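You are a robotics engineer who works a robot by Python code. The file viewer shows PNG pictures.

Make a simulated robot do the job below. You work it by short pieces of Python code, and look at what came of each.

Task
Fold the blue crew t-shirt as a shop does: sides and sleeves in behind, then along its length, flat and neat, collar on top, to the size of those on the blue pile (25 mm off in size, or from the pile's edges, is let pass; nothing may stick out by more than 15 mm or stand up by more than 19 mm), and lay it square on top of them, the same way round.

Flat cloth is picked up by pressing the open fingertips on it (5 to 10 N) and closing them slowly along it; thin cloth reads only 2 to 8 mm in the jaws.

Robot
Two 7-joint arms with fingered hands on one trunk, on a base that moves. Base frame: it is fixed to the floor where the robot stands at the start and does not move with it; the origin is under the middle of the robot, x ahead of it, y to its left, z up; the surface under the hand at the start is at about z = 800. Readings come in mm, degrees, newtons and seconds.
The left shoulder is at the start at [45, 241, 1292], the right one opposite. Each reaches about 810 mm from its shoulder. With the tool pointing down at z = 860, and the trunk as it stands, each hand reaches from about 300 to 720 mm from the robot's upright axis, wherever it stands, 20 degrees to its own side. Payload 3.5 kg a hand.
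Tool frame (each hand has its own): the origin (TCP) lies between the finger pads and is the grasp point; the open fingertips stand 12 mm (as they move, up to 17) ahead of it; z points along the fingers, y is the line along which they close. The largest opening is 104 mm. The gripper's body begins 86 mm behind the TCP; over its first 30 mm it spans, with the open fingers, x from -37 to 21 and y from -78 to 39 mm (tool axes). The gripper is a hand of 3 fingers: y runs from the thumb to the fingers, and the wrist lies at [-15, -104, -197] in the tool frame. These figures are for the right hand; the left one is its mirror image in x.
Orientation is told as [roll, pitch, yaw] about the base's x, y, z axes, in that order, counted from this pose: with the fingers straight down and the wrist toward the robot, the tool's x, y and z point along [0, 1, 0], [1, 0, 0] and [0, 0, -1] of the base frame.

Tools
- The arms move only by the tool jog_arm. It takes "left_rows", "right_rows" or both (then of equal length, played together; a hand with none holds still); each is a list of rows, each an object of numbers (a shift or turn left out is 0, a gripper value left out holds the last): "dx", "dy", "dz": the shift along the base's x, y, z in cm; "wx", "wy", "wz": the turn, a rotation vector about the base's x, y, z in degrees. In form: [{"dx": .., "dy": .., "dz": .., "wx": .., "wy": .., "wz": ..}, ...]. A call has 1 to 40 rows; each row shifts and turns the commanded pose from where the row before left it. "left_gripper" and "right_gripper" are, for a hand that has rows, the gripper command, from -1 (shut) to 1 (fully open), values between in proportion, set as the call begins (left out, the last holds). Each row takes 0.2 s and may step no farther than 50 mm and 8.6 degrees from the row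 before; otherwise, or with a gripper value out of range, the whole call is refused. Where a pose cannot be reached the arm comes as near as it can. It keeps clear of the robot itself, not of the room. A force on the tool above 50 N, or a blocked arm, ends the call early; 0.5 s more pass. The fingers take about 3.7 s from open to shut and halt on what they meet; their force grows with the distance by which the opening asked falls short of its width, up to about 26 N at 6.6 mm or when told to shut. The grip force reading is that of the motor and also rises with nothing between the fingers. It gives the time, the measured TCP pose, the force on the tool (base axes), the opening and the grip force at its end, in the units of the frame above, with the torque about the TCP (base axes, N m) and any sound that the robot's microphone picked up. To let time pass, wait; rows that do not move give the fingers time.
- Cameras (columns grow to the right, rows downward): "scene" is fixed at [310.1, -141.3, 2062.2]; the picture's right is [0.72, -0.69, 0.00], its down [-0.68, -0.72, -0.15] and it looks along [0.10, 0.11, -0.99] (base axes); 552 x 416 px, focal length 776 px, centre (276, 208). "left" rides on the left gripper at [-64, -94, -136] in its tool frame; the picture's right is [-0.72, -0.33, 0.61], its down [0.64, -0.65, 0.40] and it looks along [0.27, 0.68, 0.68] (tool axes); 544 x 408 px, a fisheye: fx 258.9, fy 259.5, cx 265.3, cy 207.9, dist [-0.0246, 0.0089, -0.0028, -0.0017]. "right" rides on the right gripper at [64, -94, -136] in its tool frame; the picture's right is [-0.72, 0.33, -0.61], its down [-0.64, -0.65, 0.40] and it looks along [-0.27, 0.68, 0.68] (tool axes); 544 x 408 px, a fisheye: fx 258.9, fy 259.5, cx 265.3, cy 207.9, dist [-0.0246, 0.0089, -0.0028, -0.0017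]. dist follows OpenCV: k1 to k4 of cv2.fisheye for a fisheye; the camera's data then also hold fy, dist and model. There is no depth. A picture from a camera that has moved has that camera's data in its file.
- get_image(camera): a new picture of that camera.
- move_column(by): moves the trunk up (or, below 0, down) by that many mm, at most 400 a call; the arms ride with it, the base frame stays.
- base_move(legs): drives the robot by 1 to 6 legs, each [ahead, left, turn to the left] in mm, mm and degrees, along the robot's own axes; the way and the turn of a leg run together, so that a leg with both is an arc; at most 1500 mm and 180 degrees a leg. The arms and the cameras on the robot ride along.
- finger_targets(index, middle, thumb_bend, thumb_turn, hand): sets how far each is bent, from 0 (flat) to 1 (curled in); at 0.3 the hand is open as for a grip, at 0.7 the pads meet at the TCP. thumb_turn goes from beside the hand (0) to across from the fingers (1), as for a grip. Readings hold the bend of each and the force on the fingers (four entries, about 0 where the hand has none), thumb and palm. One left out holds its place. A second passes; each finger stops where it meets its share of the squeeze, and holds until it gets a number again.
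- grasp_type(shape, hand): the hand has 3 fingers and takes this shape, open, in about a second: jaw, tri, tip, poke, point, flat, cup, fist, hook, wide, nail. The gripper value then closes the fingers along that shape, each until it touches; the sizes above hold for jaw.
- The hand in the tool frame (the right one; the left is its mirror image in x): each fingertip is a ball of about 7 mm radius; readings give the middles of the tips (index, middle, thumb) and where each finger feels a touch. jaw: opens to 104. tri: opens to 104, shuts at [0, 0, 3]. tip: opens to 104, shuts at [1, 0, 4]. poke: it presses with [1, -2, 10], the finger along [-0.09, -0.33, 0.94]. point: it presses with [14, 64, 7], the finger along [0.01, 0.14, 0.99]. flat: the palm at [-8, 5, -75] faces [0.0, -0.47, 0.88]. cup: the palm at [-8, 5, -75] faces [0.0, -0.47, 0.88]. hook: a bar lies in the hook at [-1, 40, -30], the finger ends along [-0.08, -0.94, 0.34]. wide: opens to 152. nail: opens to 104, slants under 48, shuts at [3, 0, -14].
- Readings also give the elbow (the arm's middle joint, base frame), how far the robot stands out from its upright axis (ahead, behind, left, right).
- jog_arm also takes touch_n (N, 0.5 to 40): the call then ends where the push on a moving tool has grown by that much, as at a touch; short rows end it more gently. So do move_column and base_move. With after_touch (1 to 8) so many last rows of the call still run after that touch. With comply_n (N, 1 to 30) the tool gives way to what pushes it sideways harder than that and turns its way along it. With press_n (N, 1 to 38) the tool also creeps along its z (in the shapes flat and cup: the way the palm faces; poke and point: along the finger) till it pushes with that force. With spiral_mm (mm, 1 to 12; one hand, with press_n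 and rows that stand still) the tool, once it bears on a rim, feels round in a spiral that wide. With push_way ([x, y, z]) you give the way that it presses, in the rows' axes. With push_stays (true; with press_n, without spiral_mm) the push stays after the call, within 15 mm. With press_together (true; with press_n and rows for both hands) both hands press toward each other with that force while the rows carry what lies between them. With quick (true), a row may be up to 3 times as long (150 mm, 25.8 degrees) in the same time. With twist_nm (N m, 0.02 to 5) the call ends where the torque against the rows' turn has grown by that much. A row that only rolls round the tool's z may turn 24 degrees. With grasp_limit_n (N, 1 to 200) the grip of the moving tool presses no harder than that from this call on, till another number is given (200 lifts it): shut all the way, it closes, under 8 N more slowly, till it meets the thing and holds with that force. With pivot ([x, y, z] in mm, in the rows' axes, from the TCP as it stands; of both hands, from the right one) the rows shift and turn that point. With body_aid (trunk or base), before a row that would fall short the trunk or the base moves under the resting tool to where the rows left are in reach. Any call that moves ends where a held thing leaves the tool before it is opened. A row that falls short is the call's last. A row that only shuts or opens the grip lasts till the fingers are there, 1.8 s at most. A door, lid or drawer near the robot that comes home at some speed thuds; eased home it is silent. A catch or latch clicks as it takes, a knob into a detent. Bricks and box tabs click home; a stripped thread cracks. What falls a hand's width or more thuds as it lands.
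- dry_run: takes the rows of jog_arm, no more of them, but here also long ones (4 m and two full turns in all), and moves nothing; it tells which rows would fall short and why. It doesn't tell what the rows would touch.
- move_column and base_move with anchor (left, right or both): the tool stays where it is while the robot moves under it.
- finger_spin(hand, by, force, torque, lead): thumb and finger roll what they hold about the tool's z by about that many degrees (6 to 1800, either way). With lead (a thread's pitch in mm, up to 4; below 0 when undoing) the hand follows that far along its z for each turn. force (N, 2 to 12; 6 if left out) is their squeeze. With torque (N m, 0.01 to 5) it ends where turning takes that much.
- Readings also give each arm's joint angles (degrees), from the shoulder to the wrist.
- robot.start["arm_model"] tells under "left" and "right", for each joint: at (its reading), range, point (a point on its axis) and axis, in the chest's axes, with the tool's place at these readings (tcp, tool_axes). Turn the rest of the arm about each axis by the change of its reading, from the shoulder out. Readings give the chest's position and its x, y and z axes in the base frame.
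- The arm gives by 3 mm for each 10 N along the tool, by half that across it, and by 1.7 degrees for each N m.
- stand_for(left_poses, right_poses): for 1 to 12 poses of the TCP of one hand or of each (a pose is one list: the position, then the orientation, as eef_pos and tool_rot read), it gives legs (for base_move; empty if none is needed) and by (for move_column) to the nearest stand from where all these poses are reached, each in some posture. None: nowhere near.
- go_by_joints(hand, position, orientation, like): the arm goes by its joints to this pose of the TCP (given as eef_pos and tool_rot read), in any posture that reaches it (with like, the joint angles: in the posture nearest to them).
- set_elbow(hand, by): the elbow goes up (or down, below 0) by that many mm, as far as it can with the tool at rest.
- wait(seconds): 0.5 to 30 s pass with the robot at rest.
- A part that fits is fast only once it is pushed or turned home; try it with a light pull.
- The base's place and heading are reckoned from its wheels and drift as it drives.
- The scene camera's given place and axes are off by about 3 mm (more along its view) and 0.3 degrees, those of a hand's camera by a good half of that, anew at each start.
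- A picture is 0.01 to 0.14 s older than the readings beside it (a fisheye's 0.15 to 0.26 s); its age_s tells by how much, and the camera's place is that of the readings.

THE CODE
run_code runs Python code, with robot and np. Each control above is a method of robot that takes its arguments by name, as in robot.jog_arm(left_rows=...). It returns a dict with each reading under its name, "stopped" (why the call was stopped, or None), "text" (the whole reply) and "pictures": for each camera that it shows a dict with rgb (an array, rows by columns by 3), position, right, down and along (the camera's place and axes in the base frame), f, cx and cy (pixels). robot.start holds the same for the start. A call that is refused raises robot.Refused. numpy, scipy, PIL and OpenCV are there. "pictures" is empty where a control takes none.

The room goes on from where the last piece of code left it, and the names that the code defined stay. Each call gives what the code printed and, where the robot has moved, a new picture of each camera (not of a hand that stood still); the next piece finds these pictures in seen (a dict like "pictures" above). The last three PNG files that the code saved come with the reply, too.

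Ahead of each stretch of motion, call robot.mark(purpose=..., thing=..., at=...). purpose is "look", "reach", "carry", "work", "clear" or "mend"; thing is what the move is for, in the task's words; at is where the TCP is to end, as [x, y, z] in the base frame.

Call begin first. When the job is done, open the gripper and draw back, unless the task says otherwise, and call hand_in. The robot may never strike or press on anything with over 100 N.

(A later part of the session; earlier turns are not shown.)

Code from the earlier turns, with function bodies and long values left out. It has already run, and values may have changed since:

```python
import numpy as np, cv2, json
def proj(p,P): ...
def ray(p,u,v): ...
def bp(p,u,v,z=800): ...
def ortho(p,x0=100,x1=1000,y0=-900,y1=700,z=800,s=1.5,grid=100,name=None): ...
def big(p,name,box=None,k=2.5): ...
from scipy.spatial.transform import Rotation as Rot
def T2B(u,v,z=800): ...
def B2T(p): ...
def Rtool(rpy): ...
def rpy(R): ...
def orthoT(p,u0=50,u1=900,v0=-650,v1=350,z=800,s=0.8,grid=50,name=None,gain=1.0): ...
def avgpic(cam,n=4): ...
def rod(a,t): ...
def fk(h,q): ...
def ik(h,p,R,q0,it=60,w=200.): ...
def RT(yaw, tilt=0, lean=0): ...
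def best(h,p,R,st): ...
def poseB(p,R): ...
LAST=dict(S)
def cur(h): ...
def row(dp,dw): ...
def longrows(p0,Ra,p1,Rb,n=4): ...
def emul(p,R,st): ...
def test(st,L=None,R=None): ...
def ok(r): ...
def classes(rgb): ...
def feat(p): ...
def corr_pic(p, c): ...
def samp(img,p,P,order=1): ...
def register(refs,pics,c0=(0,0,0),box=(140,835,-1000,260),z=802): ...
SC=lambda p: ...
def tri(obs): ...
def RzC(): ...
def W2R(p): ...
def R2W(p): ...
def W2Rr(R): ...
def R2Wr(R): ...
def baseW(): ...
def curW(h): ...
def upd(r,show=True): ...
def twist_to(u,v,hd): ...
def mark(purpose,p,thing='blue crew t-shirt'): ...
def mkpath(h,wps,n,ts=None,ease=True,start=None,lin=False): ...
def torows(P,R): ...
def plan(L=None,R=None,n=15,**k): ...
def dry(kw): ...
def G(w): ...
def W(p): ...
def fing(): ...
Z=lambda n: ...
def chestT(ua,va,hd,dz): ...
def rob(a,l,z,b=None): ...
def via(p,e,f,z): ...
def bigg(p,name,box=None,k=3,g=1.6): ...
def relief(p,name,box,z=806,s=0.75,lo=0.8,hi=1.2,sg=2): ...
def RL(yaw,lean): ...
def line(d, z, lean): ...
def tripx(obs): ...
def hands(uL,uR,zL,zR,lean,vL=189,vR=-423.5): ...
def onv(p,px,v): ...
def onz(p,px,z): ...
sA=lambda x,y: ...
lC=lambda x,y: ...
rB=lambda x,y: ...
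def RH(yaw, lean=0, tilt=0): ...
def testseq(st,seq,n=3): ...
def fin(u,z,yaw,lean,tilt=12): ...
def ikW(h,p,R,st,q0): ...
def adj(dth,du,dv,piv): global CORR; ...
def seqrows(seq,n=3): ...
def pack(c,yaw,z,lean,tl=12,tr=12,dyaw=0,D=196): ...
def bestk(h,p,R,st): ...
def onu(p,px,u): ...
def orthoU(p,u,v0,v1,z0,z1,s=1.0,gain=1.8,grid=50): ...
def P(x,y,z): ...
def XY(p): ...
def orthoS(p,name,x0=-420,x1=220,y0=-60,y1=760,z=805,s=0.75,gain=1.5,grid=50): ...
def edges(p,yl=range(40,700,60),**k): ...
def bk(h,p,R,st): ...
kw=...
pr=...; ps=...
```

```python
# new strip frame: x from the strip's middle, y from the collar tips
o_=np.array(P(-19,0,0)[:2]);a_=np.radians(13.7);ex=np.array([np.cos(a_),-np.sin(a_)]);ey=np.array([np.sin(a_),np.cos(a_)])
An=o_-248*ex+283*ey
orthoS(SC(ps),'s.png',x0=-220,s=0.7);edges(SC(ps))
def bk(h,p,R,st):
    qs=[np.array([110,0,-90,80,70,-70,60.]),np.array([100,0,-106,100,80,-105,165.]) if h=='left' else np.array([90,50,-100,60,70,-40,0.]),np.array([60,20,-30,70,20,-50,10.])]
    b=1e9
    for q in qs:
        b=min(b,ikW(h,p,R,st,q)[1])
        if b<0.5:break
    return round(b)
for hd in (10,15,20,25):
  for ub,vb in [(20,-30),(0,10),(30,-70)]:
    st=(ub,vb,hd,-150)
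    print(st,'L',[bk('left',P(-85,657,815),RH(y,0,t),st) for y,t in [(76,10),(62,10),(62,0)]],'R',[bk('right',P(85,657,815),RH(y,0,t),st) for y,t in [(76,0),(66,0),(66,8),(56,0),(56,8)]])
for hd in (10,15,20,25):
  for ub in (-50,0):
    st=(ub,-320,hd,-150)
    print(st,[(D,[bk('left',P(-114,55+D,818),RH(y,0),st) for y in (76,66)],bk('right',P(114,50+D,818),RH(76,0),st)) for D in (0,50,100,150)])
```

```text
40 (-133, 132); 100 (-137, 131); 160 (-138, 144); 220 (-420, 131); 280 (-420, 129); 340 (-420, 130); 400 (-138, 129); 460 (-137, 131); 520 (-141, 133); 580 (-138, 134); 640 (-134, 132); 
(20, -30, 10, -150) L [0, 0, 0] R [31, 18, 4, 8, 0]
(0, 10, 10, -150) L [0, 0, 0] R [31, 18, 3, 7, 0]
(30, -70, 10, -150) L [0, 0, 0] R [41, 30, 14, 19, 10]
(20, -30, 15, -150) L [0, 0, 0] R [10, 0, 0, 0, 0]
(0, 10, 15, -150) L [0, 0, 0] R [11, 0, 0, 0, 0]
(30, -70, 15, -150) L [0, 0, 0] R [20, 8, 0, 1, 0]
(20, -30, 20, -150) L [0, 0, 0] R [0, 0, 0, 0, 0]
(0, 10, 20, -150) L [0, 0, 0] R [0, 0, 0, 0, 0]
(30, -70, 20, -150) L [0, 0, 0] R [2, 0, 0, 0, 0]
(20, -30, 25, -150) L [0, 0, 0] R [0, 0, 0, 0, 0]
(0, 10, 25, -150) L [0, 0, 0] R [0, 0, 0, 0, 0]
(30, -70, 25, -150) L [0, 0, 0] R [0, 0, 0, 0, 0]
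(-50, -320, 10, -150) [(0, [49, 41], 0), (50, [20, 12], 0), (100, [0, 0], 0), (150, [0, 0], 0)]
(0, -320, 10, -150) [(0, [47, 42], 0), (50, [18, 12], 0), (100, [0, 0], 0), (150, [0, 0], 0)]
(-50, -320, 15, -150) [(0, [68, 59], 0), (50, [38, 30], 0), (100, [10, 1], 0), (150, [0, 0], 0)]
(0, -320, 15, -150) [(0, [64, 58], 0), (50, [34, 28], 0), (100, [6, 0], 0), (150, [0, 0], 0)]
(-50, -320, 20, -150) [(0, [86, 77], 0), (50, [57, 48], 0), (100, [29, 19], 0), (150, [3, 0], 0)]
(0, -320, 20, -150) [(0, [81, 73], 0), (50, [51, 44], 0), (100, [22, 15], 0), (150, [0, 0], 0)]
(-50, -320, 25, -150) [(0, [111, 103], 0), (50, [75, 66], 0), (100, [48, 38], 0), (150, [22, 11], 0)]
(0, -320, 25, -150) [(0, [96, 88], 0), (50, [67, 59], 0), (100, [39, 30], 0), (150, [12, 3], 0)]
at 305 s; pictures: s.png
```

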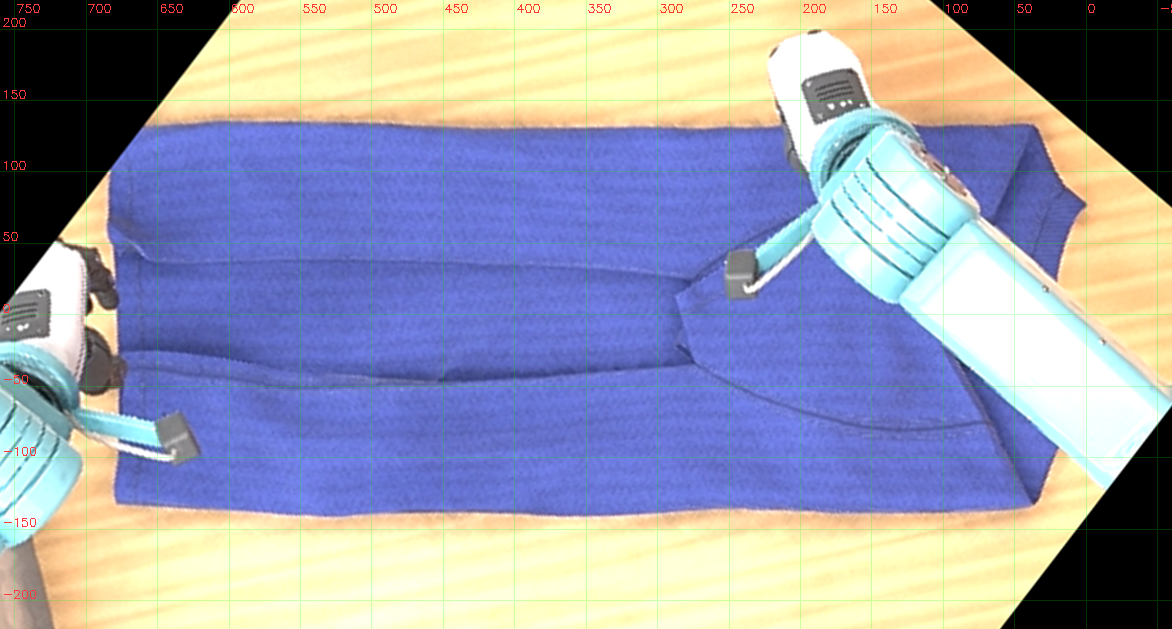

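```python
S1=(20,-30,15,-150)
seq=[[(P(-80,640,900),RH(62,0,10)),(P(88,640,900),RH(66,0,0))],
     [(P(-80,651,813),RH(62,0,10)),(P(88,654,813),RH(66,0,0))],
     [(P(-80,700,1025),RH(62,10,10)),(P(88,703,1025),RH(66,10,0))]]
print(testseq(S1,seq))
def camp(h,p,R): return np.array(p)+R@np.array([-64 if h=='left' else 64,-94,-136])
for s in seq: print(np.round(camp('left',*s[0])-camp('right',*s[1])))
for hd in (15,11):
  for ln in (0,12,22):
    S2=(-50,-318,hd,-150)
    seq2=[[(P(-80,405,1025),RH(62,10,10)),(P(88,408,1025),RH(66,10,0))],[(P(-80,215,835),RH(62,ln,10)),(P(88,215,835),RH(66,ln,0))],[(P(-114,200,818),RH(72,0,0)),(P(114,200,818),RH(76,0,0))]]
    print(hd,ln,testseq(S2,seq2))
```

```text
every row is in reach
[-76.  -2.   9.]
[-77.  -5.   9.]
[-79.  -5.   9.]
15 0 every row is in reach
15 12 every row is in reach
15 22 every row is in reach
11 0 right hand would fall short: row 3 (row 3: the arm is stretched; short by 24.0 mm and 4.0 degrees; another posture of the arm reaches the last pose; with body_aid the rob
11 12 right hand would fall short: row 3 (row 3: the arm is stretched; short by 24.0 mm and 4.0 degrees; another posture of the arm reaches the last pose; with body_aid the rob
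11 22 right hand would fall short: row 3 (row 3: the arm is stretched; short by 24.0 mm and 4.0 degrees; another posture of the arm reaches the last pose; with body_aid the rob
at 305 s; pictures: scene
```

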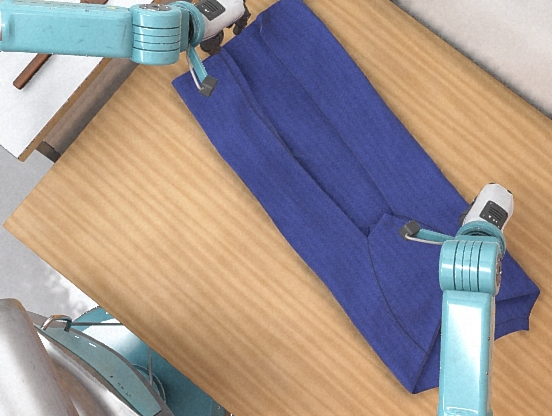

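```python
def preP(p,R,st):
    b=baseW();Rz=Rot.from_euler('z',b[2]-st[2],degrees=True).as_matrix()
    return Rz@(np.array(p,float)-[st[0],st[1],0])+[b[0],b[1],0],Rz@R
L1=preP(P(-80,635,905),RH(62,0,10),S1);R1=preP(P(88,635,905),RH(66,0,0),S1)
print(L1[0].round(),R1[0].round())
kw=plan(L=[L1],R=[R1],n=14)
if dry(kw):
    mark('reach',P(88,654,815))
    r=upd(robot.jog_arm(**kw,left_gripper=G(31),right_gripper=G(31)))
    leg=twist_to(*S1[:3]);print(leg)
    r=upd(robot.base_move(legs=[leg]))
    ps=avgpic('scene',4);pr=avgpic('right',4);pl=avgpic('left',4)
    orthoS(W(pr),'r.png',x0=-200,x1=200,y0=480,y1=780,s=0.4,gain=1.3,grid=20)
    orthoS(W(pl),'l.png',x0=-200,x1=200,y0=480,y1=780,s=0.4,gain=1.3,grid=20)
```

```text
[486.  13. 905.] [634. -66. 905.]
left_rows max step 13.9 4.0
right_rows max step 20.4 4.2
every row is in reach
t 308.0 stopped None baseW [-52.2 -34.1   0.6] chest [  10.  -32. 1142.] pitch 10.6
  left [486.9  13.4 905.5] rot [-10.1  -0.5  47.7] F [ 0.4  0.8 -0.8] w 31.7 gf 0.0 elb [ 329.  239. 1148.] q [ 104   10 -101   97   58  -99  137]
  right [633.8 -66.1 905.2] rot [ 0.3  0.2 51.7] F [-0.4 -1.2  0.6] w 31.0 gf 0.0 elb [ 331. -281. 1088.] q [ 89   7 -67  42  80 -61 -23]
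[72.24844538847717, -5.745312216360611, 14.390000000000002]
t 309.5 stopped None baseW [ 18.4 -28.5  15.2] chest [  81.  -10. 1142.] pitch 10.7
  left [530.7 155.1 904.8] rot [-10.1  -0.3  62.3] F [0.6 0.9 0.2] w 31.7 gf 0.1 elb [ 320.  334. 1147.] q [ 104   10 -101   97   58  -99  137]
  right [693.1 115.6 904.5] rot [ 0.2  0.2 66.4] F [ 0.2 -0.5  0.1] w 31.0 gf 0.1 elb [ 454. -170. 1088.] q [ 89   7 -67  42  80 -61 -23]
at 310 s; pictures: scene, right, left, r.png, l.png
```

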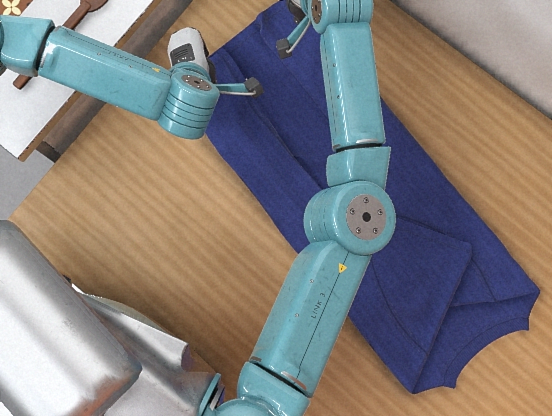

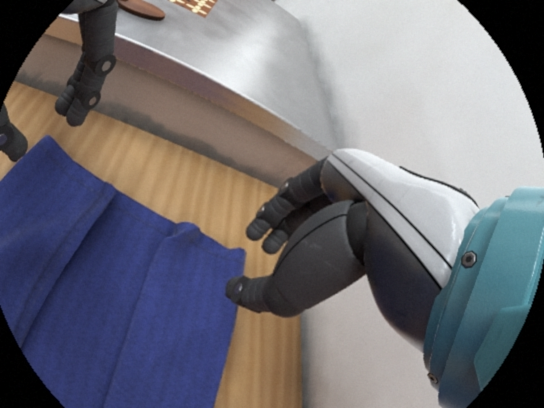

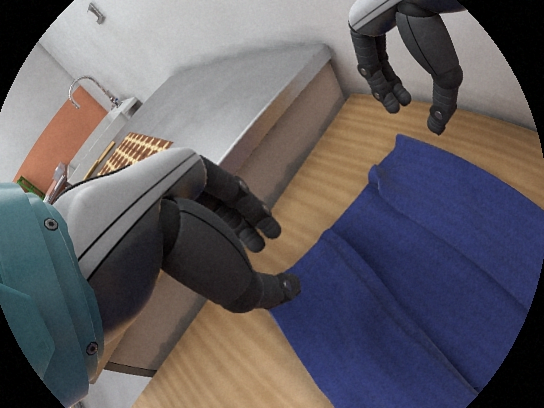

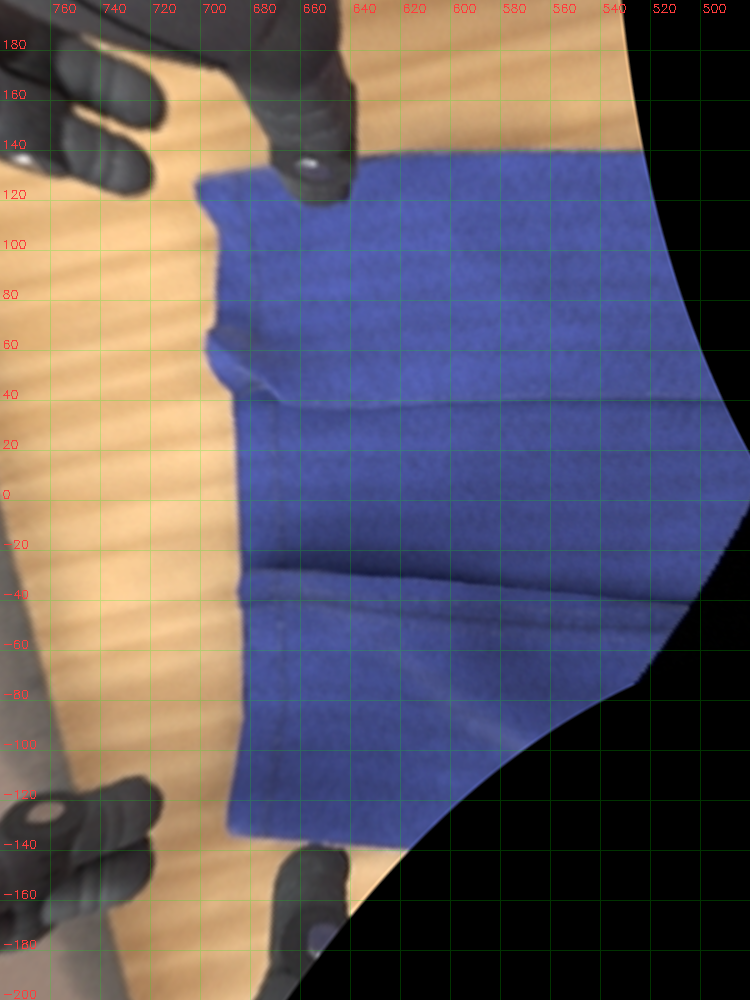

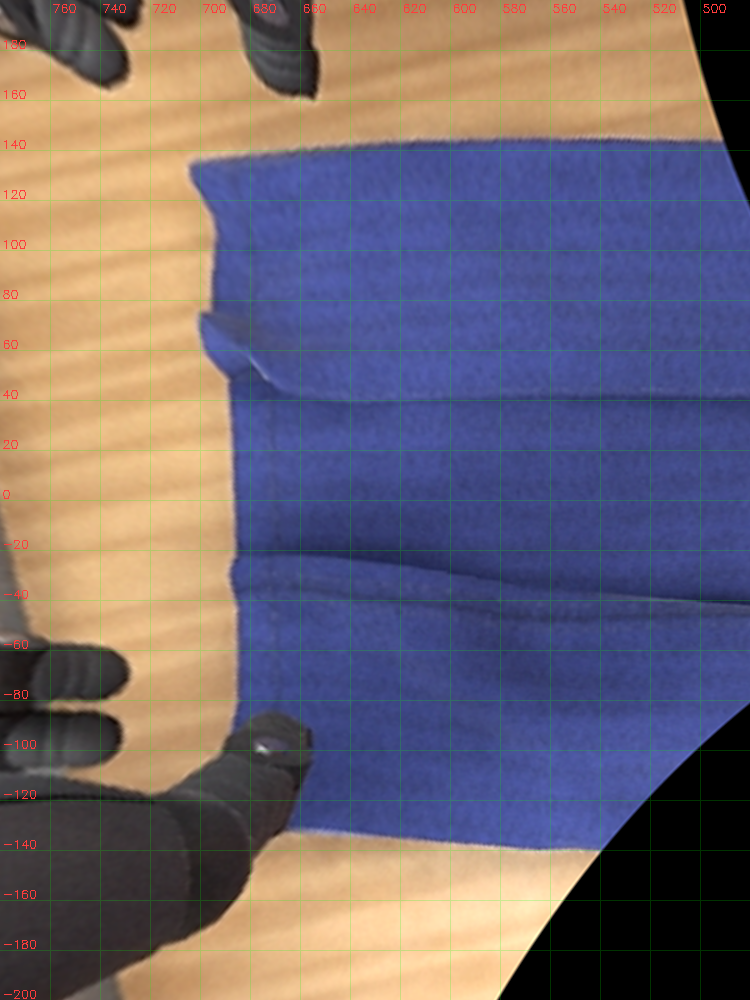

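```python
adj(-0.5,0,0,(18,-28))
kw=plan(L=[(P(-80,650,850),RH(62,0,9)),(P(-80,652,823),RH(62,0,9))],R=[(P(88,653,850),RH(66,0,0)),(P(88,655,823),RH(66,0,0))],n=7,ts=[0,0.6,1])
if dry(kw):
    robot.jog_arm(**kw)
    r=upd(robot.jog_arm(left_rows=Z(8),right_rows=Z(8),press_n=7))
    print(XY(curW('left')[0]),XY(curW('right')[0]))
    r=upd(robot.jog_arm(left_rows=Z(9),right_rows=Z(9),press_n=7,left_gripper=-1,right_gripper=-1))
```

```text
left_rows max step 17.0 0.4
right_rows max step 17.3 0.1
every row is in reach
t 313.1 stopped None baseW [ 18.7 -28.5  14.8] chest [  81.  -10. 1141.] pitch 10.7
  left [534.8 165.8 816.6] rot [-8.9 -0.4 61.8] F [0.1 1.1 2.9] w 31.9 gf 0.0 elb [ 322.  329. 1099.] q [  95   10 -108   91   51  -92  138]
  right [694.1 128.7 816. ] rot [ 0.2  0.2 65.9] F [ 1.3 -0.3  2.1] w 31.2 gf 0.1 elb [ 425. -102. 1072.] q [ 86  -7 -65  12  85 -51 -43]
[-78.8 651.7] [ 84.7 653.4]
t 316.1 stopped None baseW [ 18.7 -28.5  14.8] chest [  81.  -11. 1141.] pitch 10.6
  left [535.7 164.7 814.4] rot [-9.2 -0.1 62.1] F [ 1.3 -0.6  7.2] w 0.0 gf 25.5 elb [ 322.  328. 1096.] q [  95   10 -107   91   50  -92  138]
  right [692.7 129.3 814. ] rot [-0.  -0.2 66. ] F [1.1 0.7 6.8] w 0.0 gf 26.2 elb [ 428. -114. 1064.] q [ 84  -5 -66  18  84 -51 -40]
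at 316 s; pictures: scene, right, left
```

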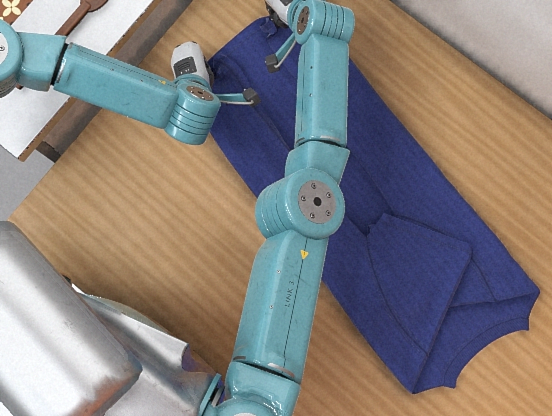

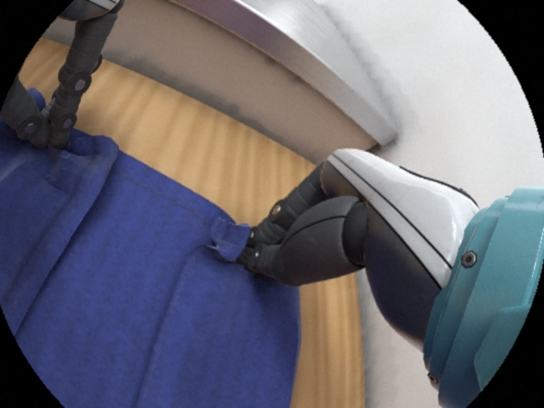

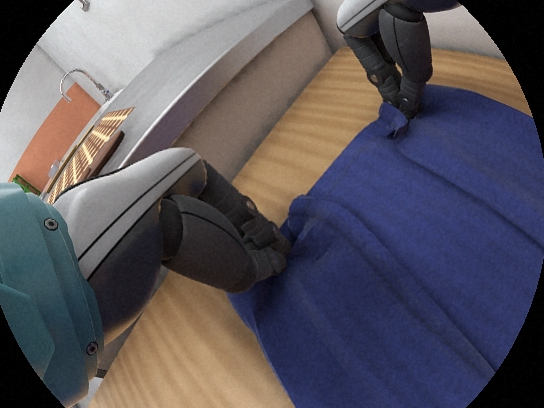

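```python
pr0=avgpic('right',4);pl0=avgpic('left',4)
mark('work',P(88,700,1025))
kw=plan(L=[(P(-80,650,865),RH(62,3,9))],R=[(P(86,652,865),RH(66,3,0))],n=5)
if dry(kw):
    r=upd(robot.jog_arm(**kw))
    pr=avgpic('right',4);pl=avgpic('left',4)
    bigg(pr0,'r0.png',(0,80,330,330),3,1.8)
    bigg(pr,'r.png',(0,80,330,330),3,1.8);bigg(pl,'l.png',(210,60,544,350),3,1.8)
```

```text
left_rows max step 12.9 0.7
right_rows max step 13.0 0.7
every row is in reach
t 317.6 stopped None baseW [ 18.7 -28.5  14.8] chest [  81.  -10. 1142.] pitch 10.6
  left [532.4 164.7 861.8] rot [-8.6 -2.7 62. ] F [ 0.3  0.4 -0.5] w 0.0 gf 26.1 elb [ 324.  329. 1123.] q [  99   10 -105   95   54  -98  138]
  right [696.5 126.2 861.5] rot [ 0.1 -2.9 66. ] F [ 0.1 -0.3  0.1] w 0.0 gf 3.0 elb [ 447. -160. 1073.] q [ 87   5 -73  36  86 -52 -28]
at 318 s; pictures: scene, right, left, r0.png, r.png, l.png
```

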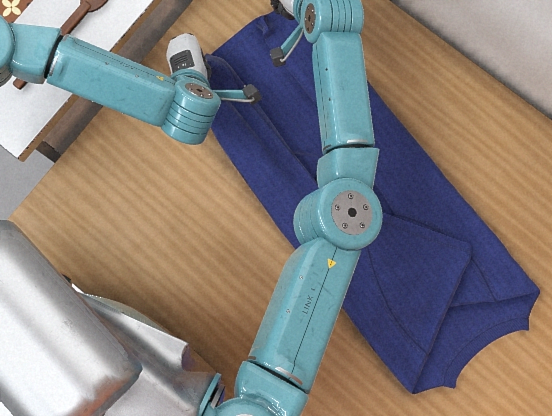

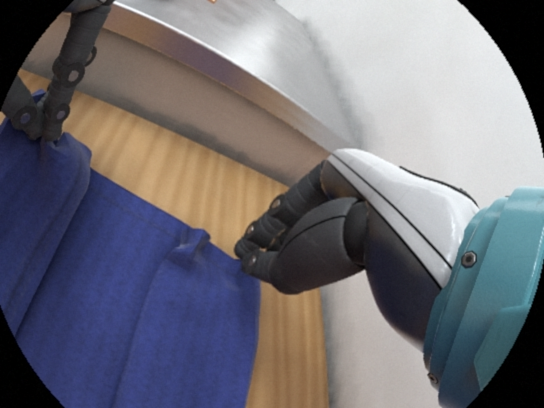

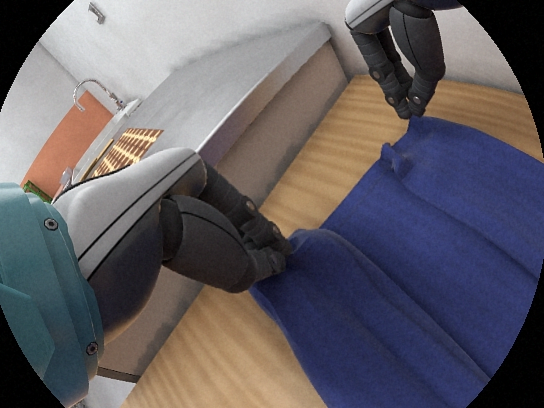

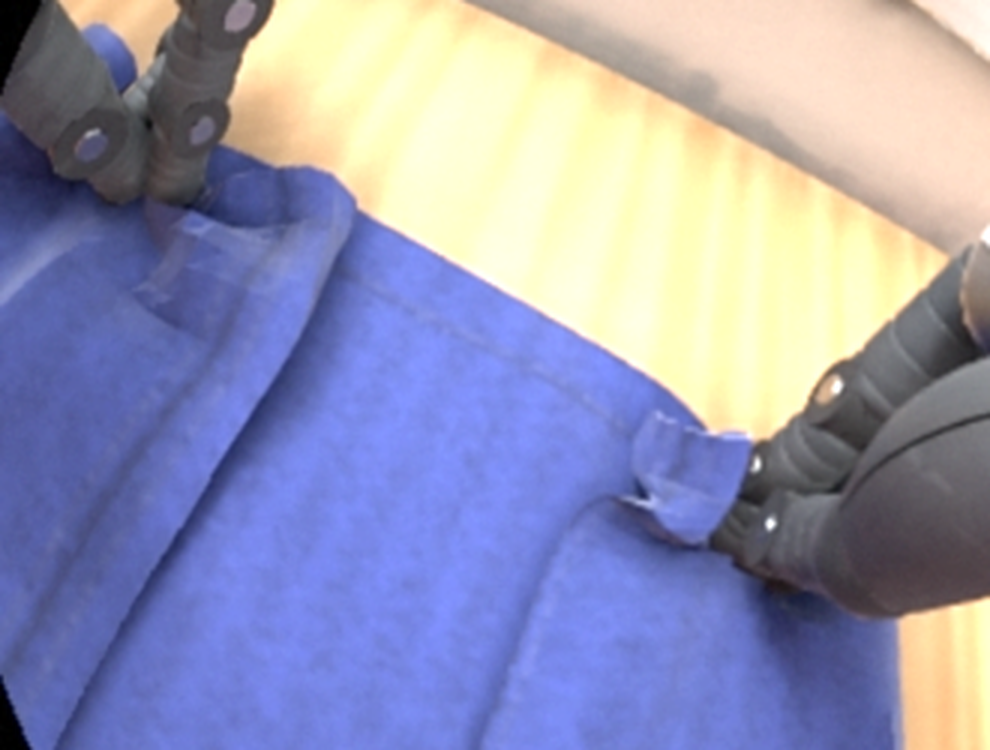

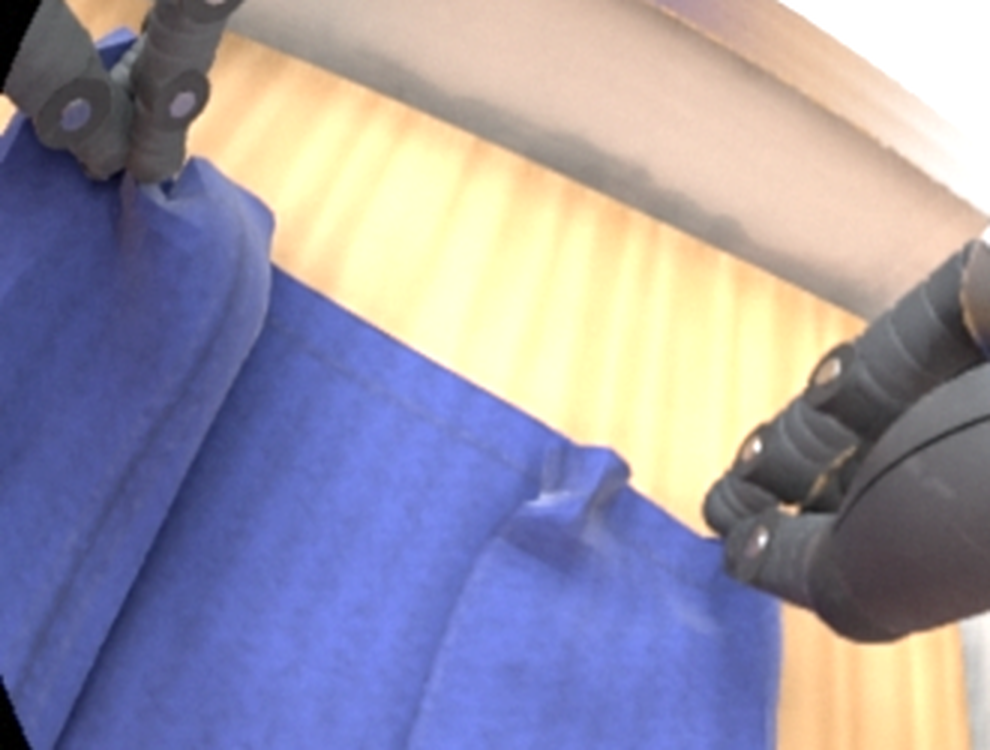

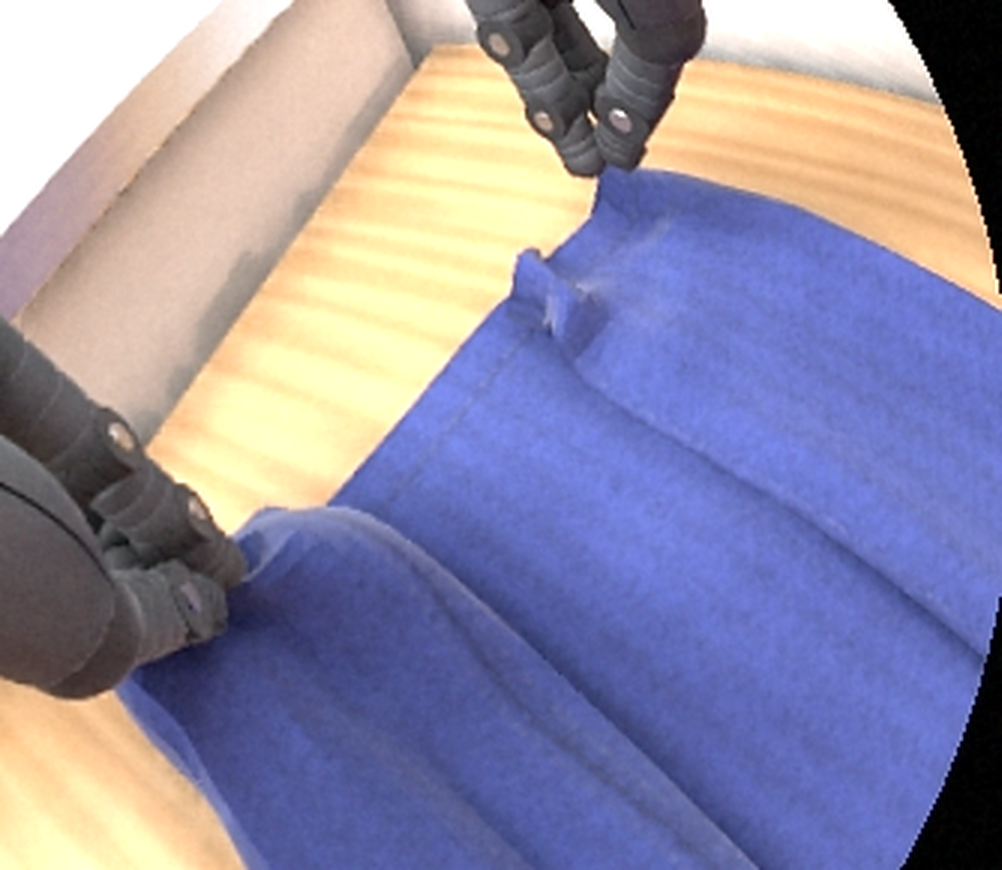

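```python
pr=avgpic('right',6);pl=avgpic('left',6)
# body hem as seen by both hand cameras: height along it
def lineplane(p,a,b):
    n=np.cross(ray(p,*a),ray(p,*b));return B2T(n/np.linalg.norm(n)),B2T(np.array(p['position']))
def blue_edge(p,pts):
    return pts
nL,oL=lineplane(W(pl),(210+330/3,60+503/3),(210+440/3,60+372/3))
for px in [(272/3,80+263/3),(350/3,80+312/3),(450/3,80+372/3),(550/3,80+430/3)]:
    o=B2T(np.array(W(pr)['position']));d=B2T(ray(W(pr),*px));t=nL@(oL-o)/(nL@d);q=o+t*d;print(px,q.round(),XY(q))
orthoS(W(pr),'r.png',x0=-200,x1=200,y0=480,y1=780,s=0.4,gain=1.5,grid=20)
orthoS(W(pl),'l.png',x0=-200,x1=200,y0=480,y1=780,s=0.4,gain=1.5,grid=20)
fing()
```

```text
(90.66666666666667, 167.66666666666669) [571. 177. 817.] [-46.7 671.5]
(116.66666666666667, 184.0) [596. 169. 822.] [-20.3 669.6]
(150.0, 204.0) [625. 160. 828.] [ 10.1 667. ]
(183.33333333333334, 223.33333333333334) [650. 149. 837.] [ 37.6 662.4]
  left tips [[-5.7, 3.9, 4.2], [11.5, 7.3, 1.5], [1.8, -3.1, 1.1]] ff [0.0, 0.1, 0.0, 0.1, 0.0, 0.1] {'left_touch': [None, None, [-4.1, -42.6, 12.0]]}
  right tips [[7.1, 3.2, 3.5], [-12.4, 2.9, 4.2], [-2.6, -1.0, 1.4]] ff [0.1, 0.0, 0.0, 0.0, 0.0, 0.0] {}
at 318 s; pictures: r.png, l.png
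```

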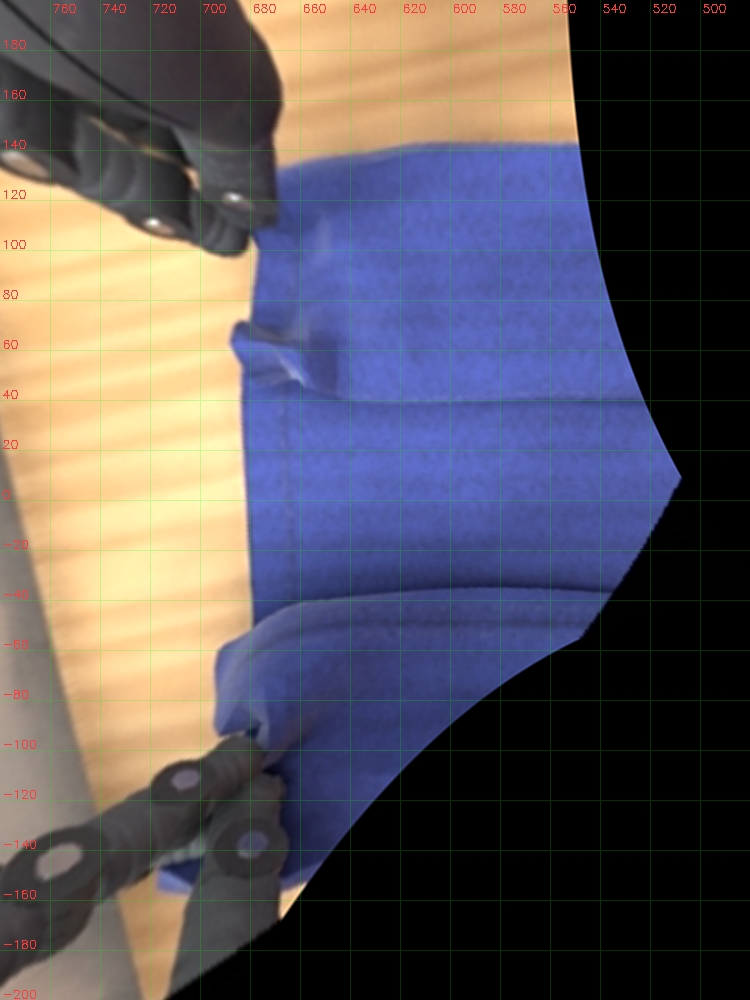

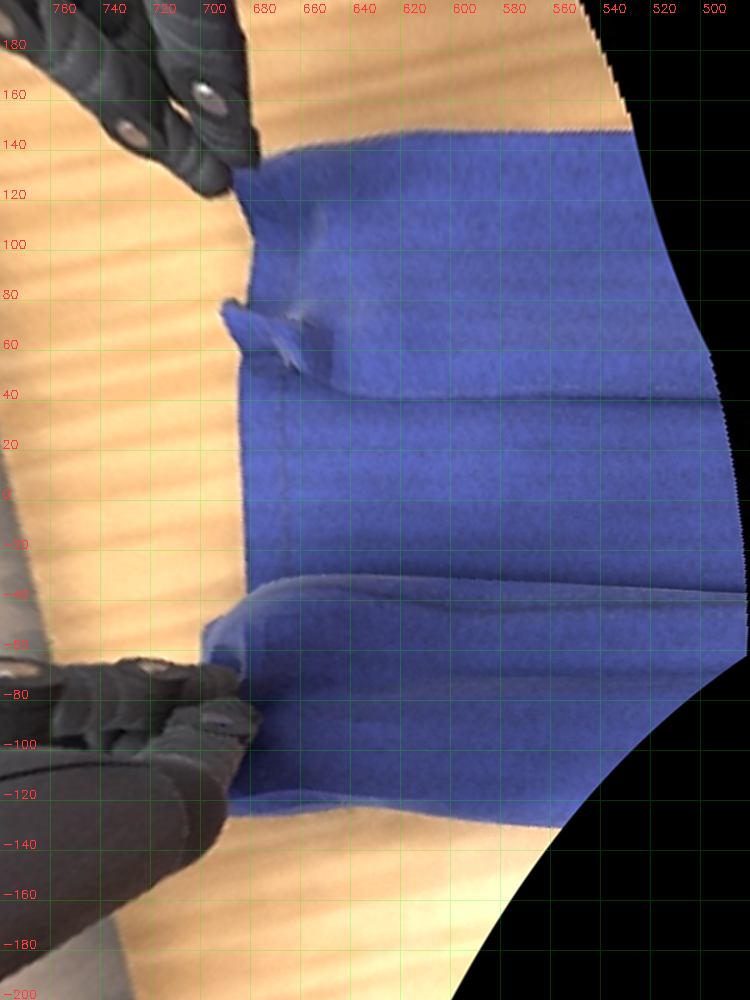

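```python
def press(hands,f,nmax=4,n=6):
    for i in range(nmax):
        r=robot.jog_arm(**{h+'_rows':Z(n) for h in hands},press_n=f);upd(r,False)
        F=[round(LAST[h+'_contact_force'][2],1) for h in hands];print('press',F,[curW(h)[0][2].round(1) for h in hands])
        if min(F)>f-1.3:break
        n=4
mark('mend',P(92,641,814))
kw=plan(R=[(P(91,643,845),RH(63,0,2)),(P(92,641,819),RH(62,0,2))],n=9)
if dry(kw):
    robot.jog_arm(**kw,right_gripper=G(45))
    press(['right'],9)
    pl0=avgpic('left',3);pr0=avgpic('right',3)
    r=upd(robot.jog_arm(right_rows=Z(11),press_n=9,right_gripper=-1))
    pl=avgpic('left',4);pr=avgpic('right',4)
    bigg(pl0,'l0.png',(310,60,490,240),5,1.8);bigg(pl,'l.png',(310,60,490,240),5,1.8);bigg(pr,'r.png',(60,130,340,350),4,1.8)
    fing()
```

```text
right_rows max step 6.3 1.6
every row is in reach
press [9.2] [np.float64(815.2)]
t 327.3 stopped None baseW [ 18.7 -28.5  14.8] chest [  80.  -11. 1142.] pitch 10.6
  left [532.1 164.5 862. ] rot [-8.6 -2.8 62. ] F [ 0.4  0.5 -0.4] w 0.0 gf 25.9 elb [ 324.  329. 1123.] q [  99   10 -105   95   53  -98  138]
  right [698.8 116.1 815.8] rot [-2.2 -0.1 61.8] F [ 0.6 -1.1  9.6] w 0.0 gf 26.0 elb [ 440. -152. 1056.] q [ 83   3 -75  34  81 -48 -24]
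  left tips [[-5.7, 3.9, 4.2], [11.5, 7.3, 1.5], [1.8, -3.1, 1.1]] ff [0.0, 0.1, 0.1, 0.0, 0.0, 0.0] {'left_touch': [None, None, [-4.1, -42.6, 12.0]]}
  right tips [[5.8, 1.8, 3.3], [-9.7, 1.1, 4.2], [-1.1, -15.1, 3.2]] ff [0.1, 0.0, 0.0, 0.0, 0.1, 0.1] {}
at 327 s; pictures: scene, right, l0.png, l.png, r.png
```

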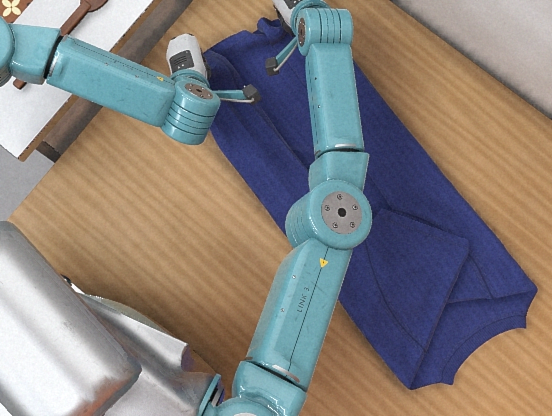

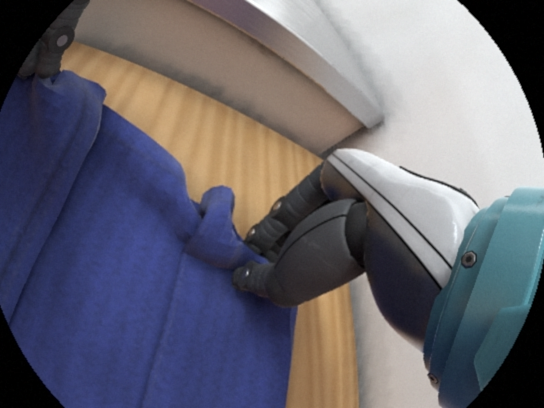

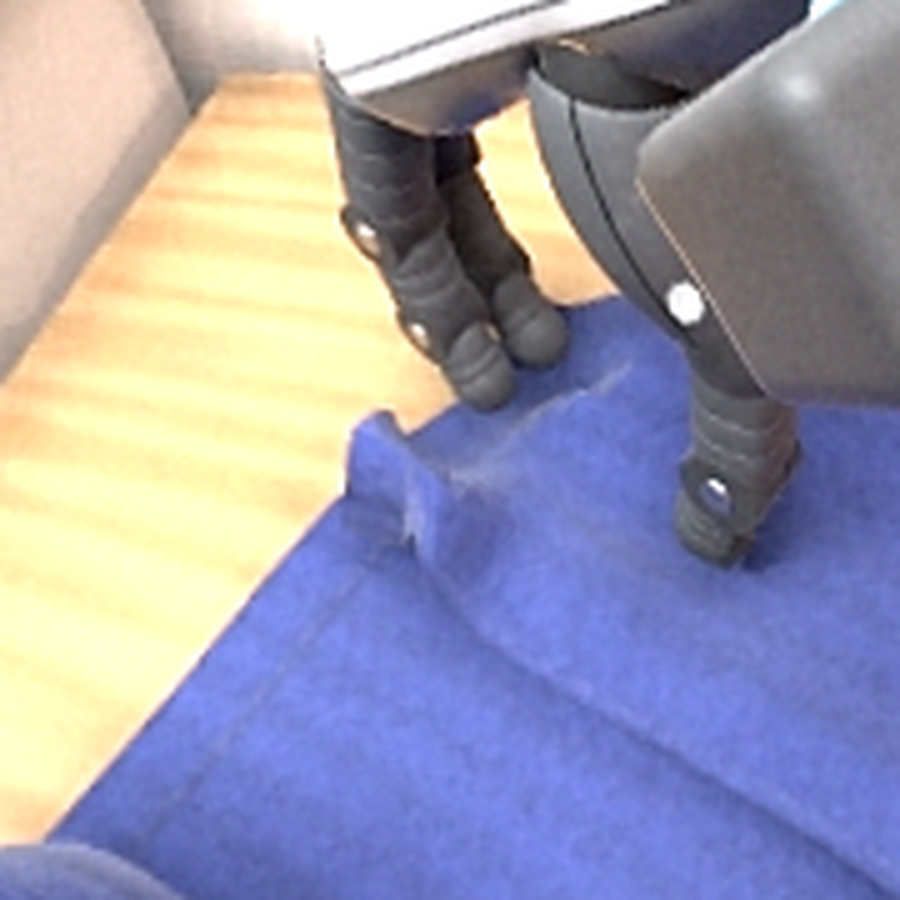

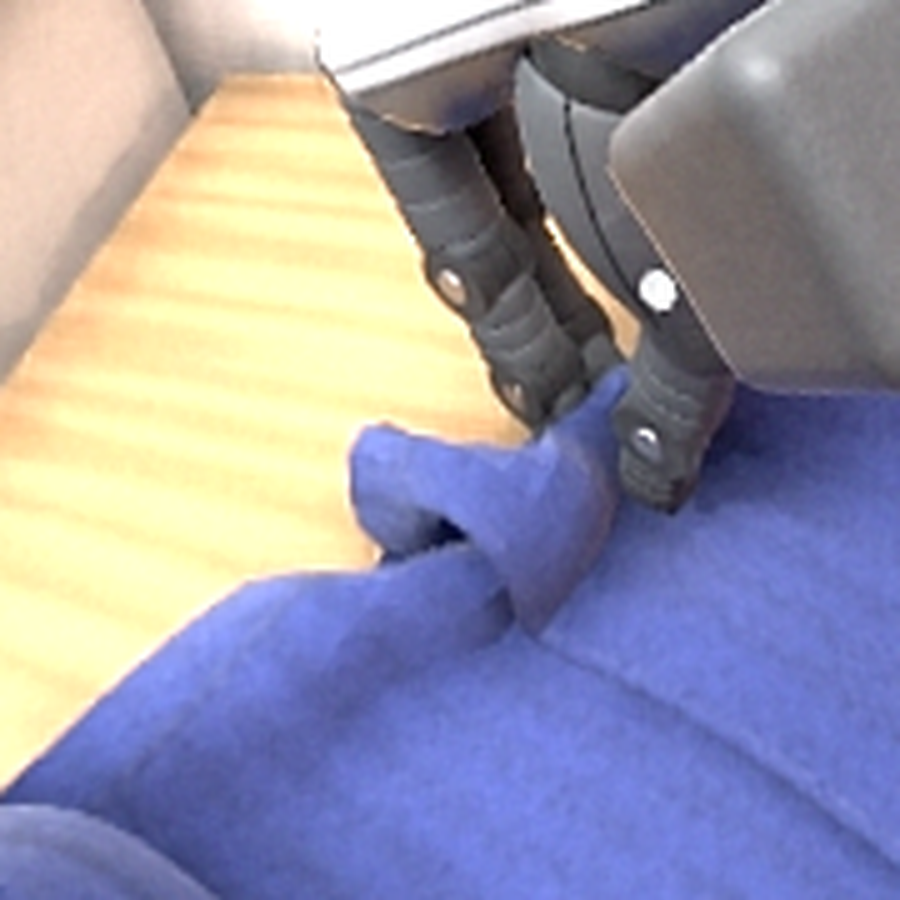

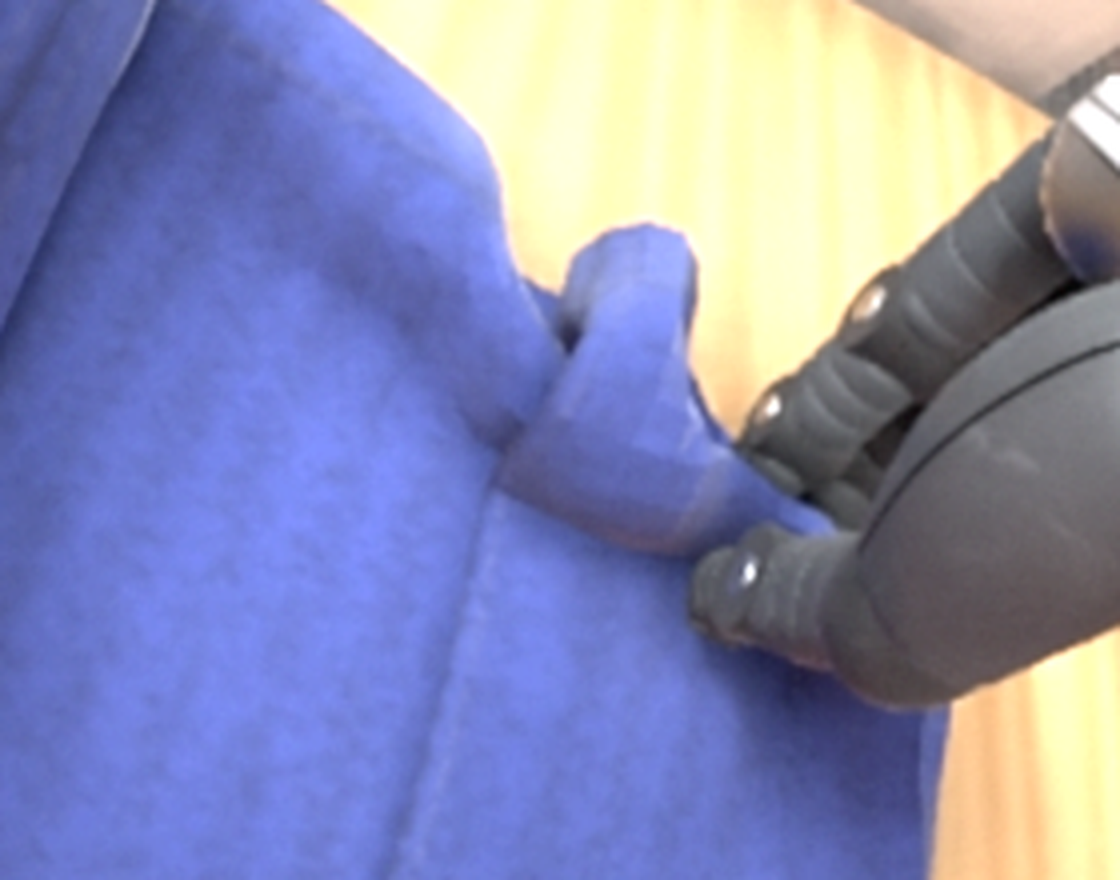

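```python
print(np.round(camp('left',P(-80,642,815),RH(60,0,9))-camp('right',*curW('right'))))
mark('mend',P(-80,642,815))
kw=plan(L=[(P(-80,650,832),RH(61,0,9))],n=4)
robot.jog_arm(**kw)
kw=plan(L=[(P(-80,646,836),RH(60,0,9)),(P(-80,642,832),None)],n=8)
robot.jog_arm(**kw,left_gripper=G(45))
kw=plan(L=[(P(-80,642,819),None)],n=2)
robot.jog_arm(**kw)
press(['left'],9)
pr0=avgpic('right',3);pl0=avgpic('left',3)
bigg(pr0,'r0.png',(0,30,200,230),5,1.8);bigg(pl0,'l0.png',(200,130,420,350),4,1.8)
```

```text
[-73. -11.  10.]
left_rows max step 9.6 1.0
left_rows max step 5.4 0.7
left_rows max step 21.9 0.0
press [10.0] [np.float64(814.5)]
at 337 s; hardest force stop 78 N; pictures: scene, left, r0.png, l0.png
```

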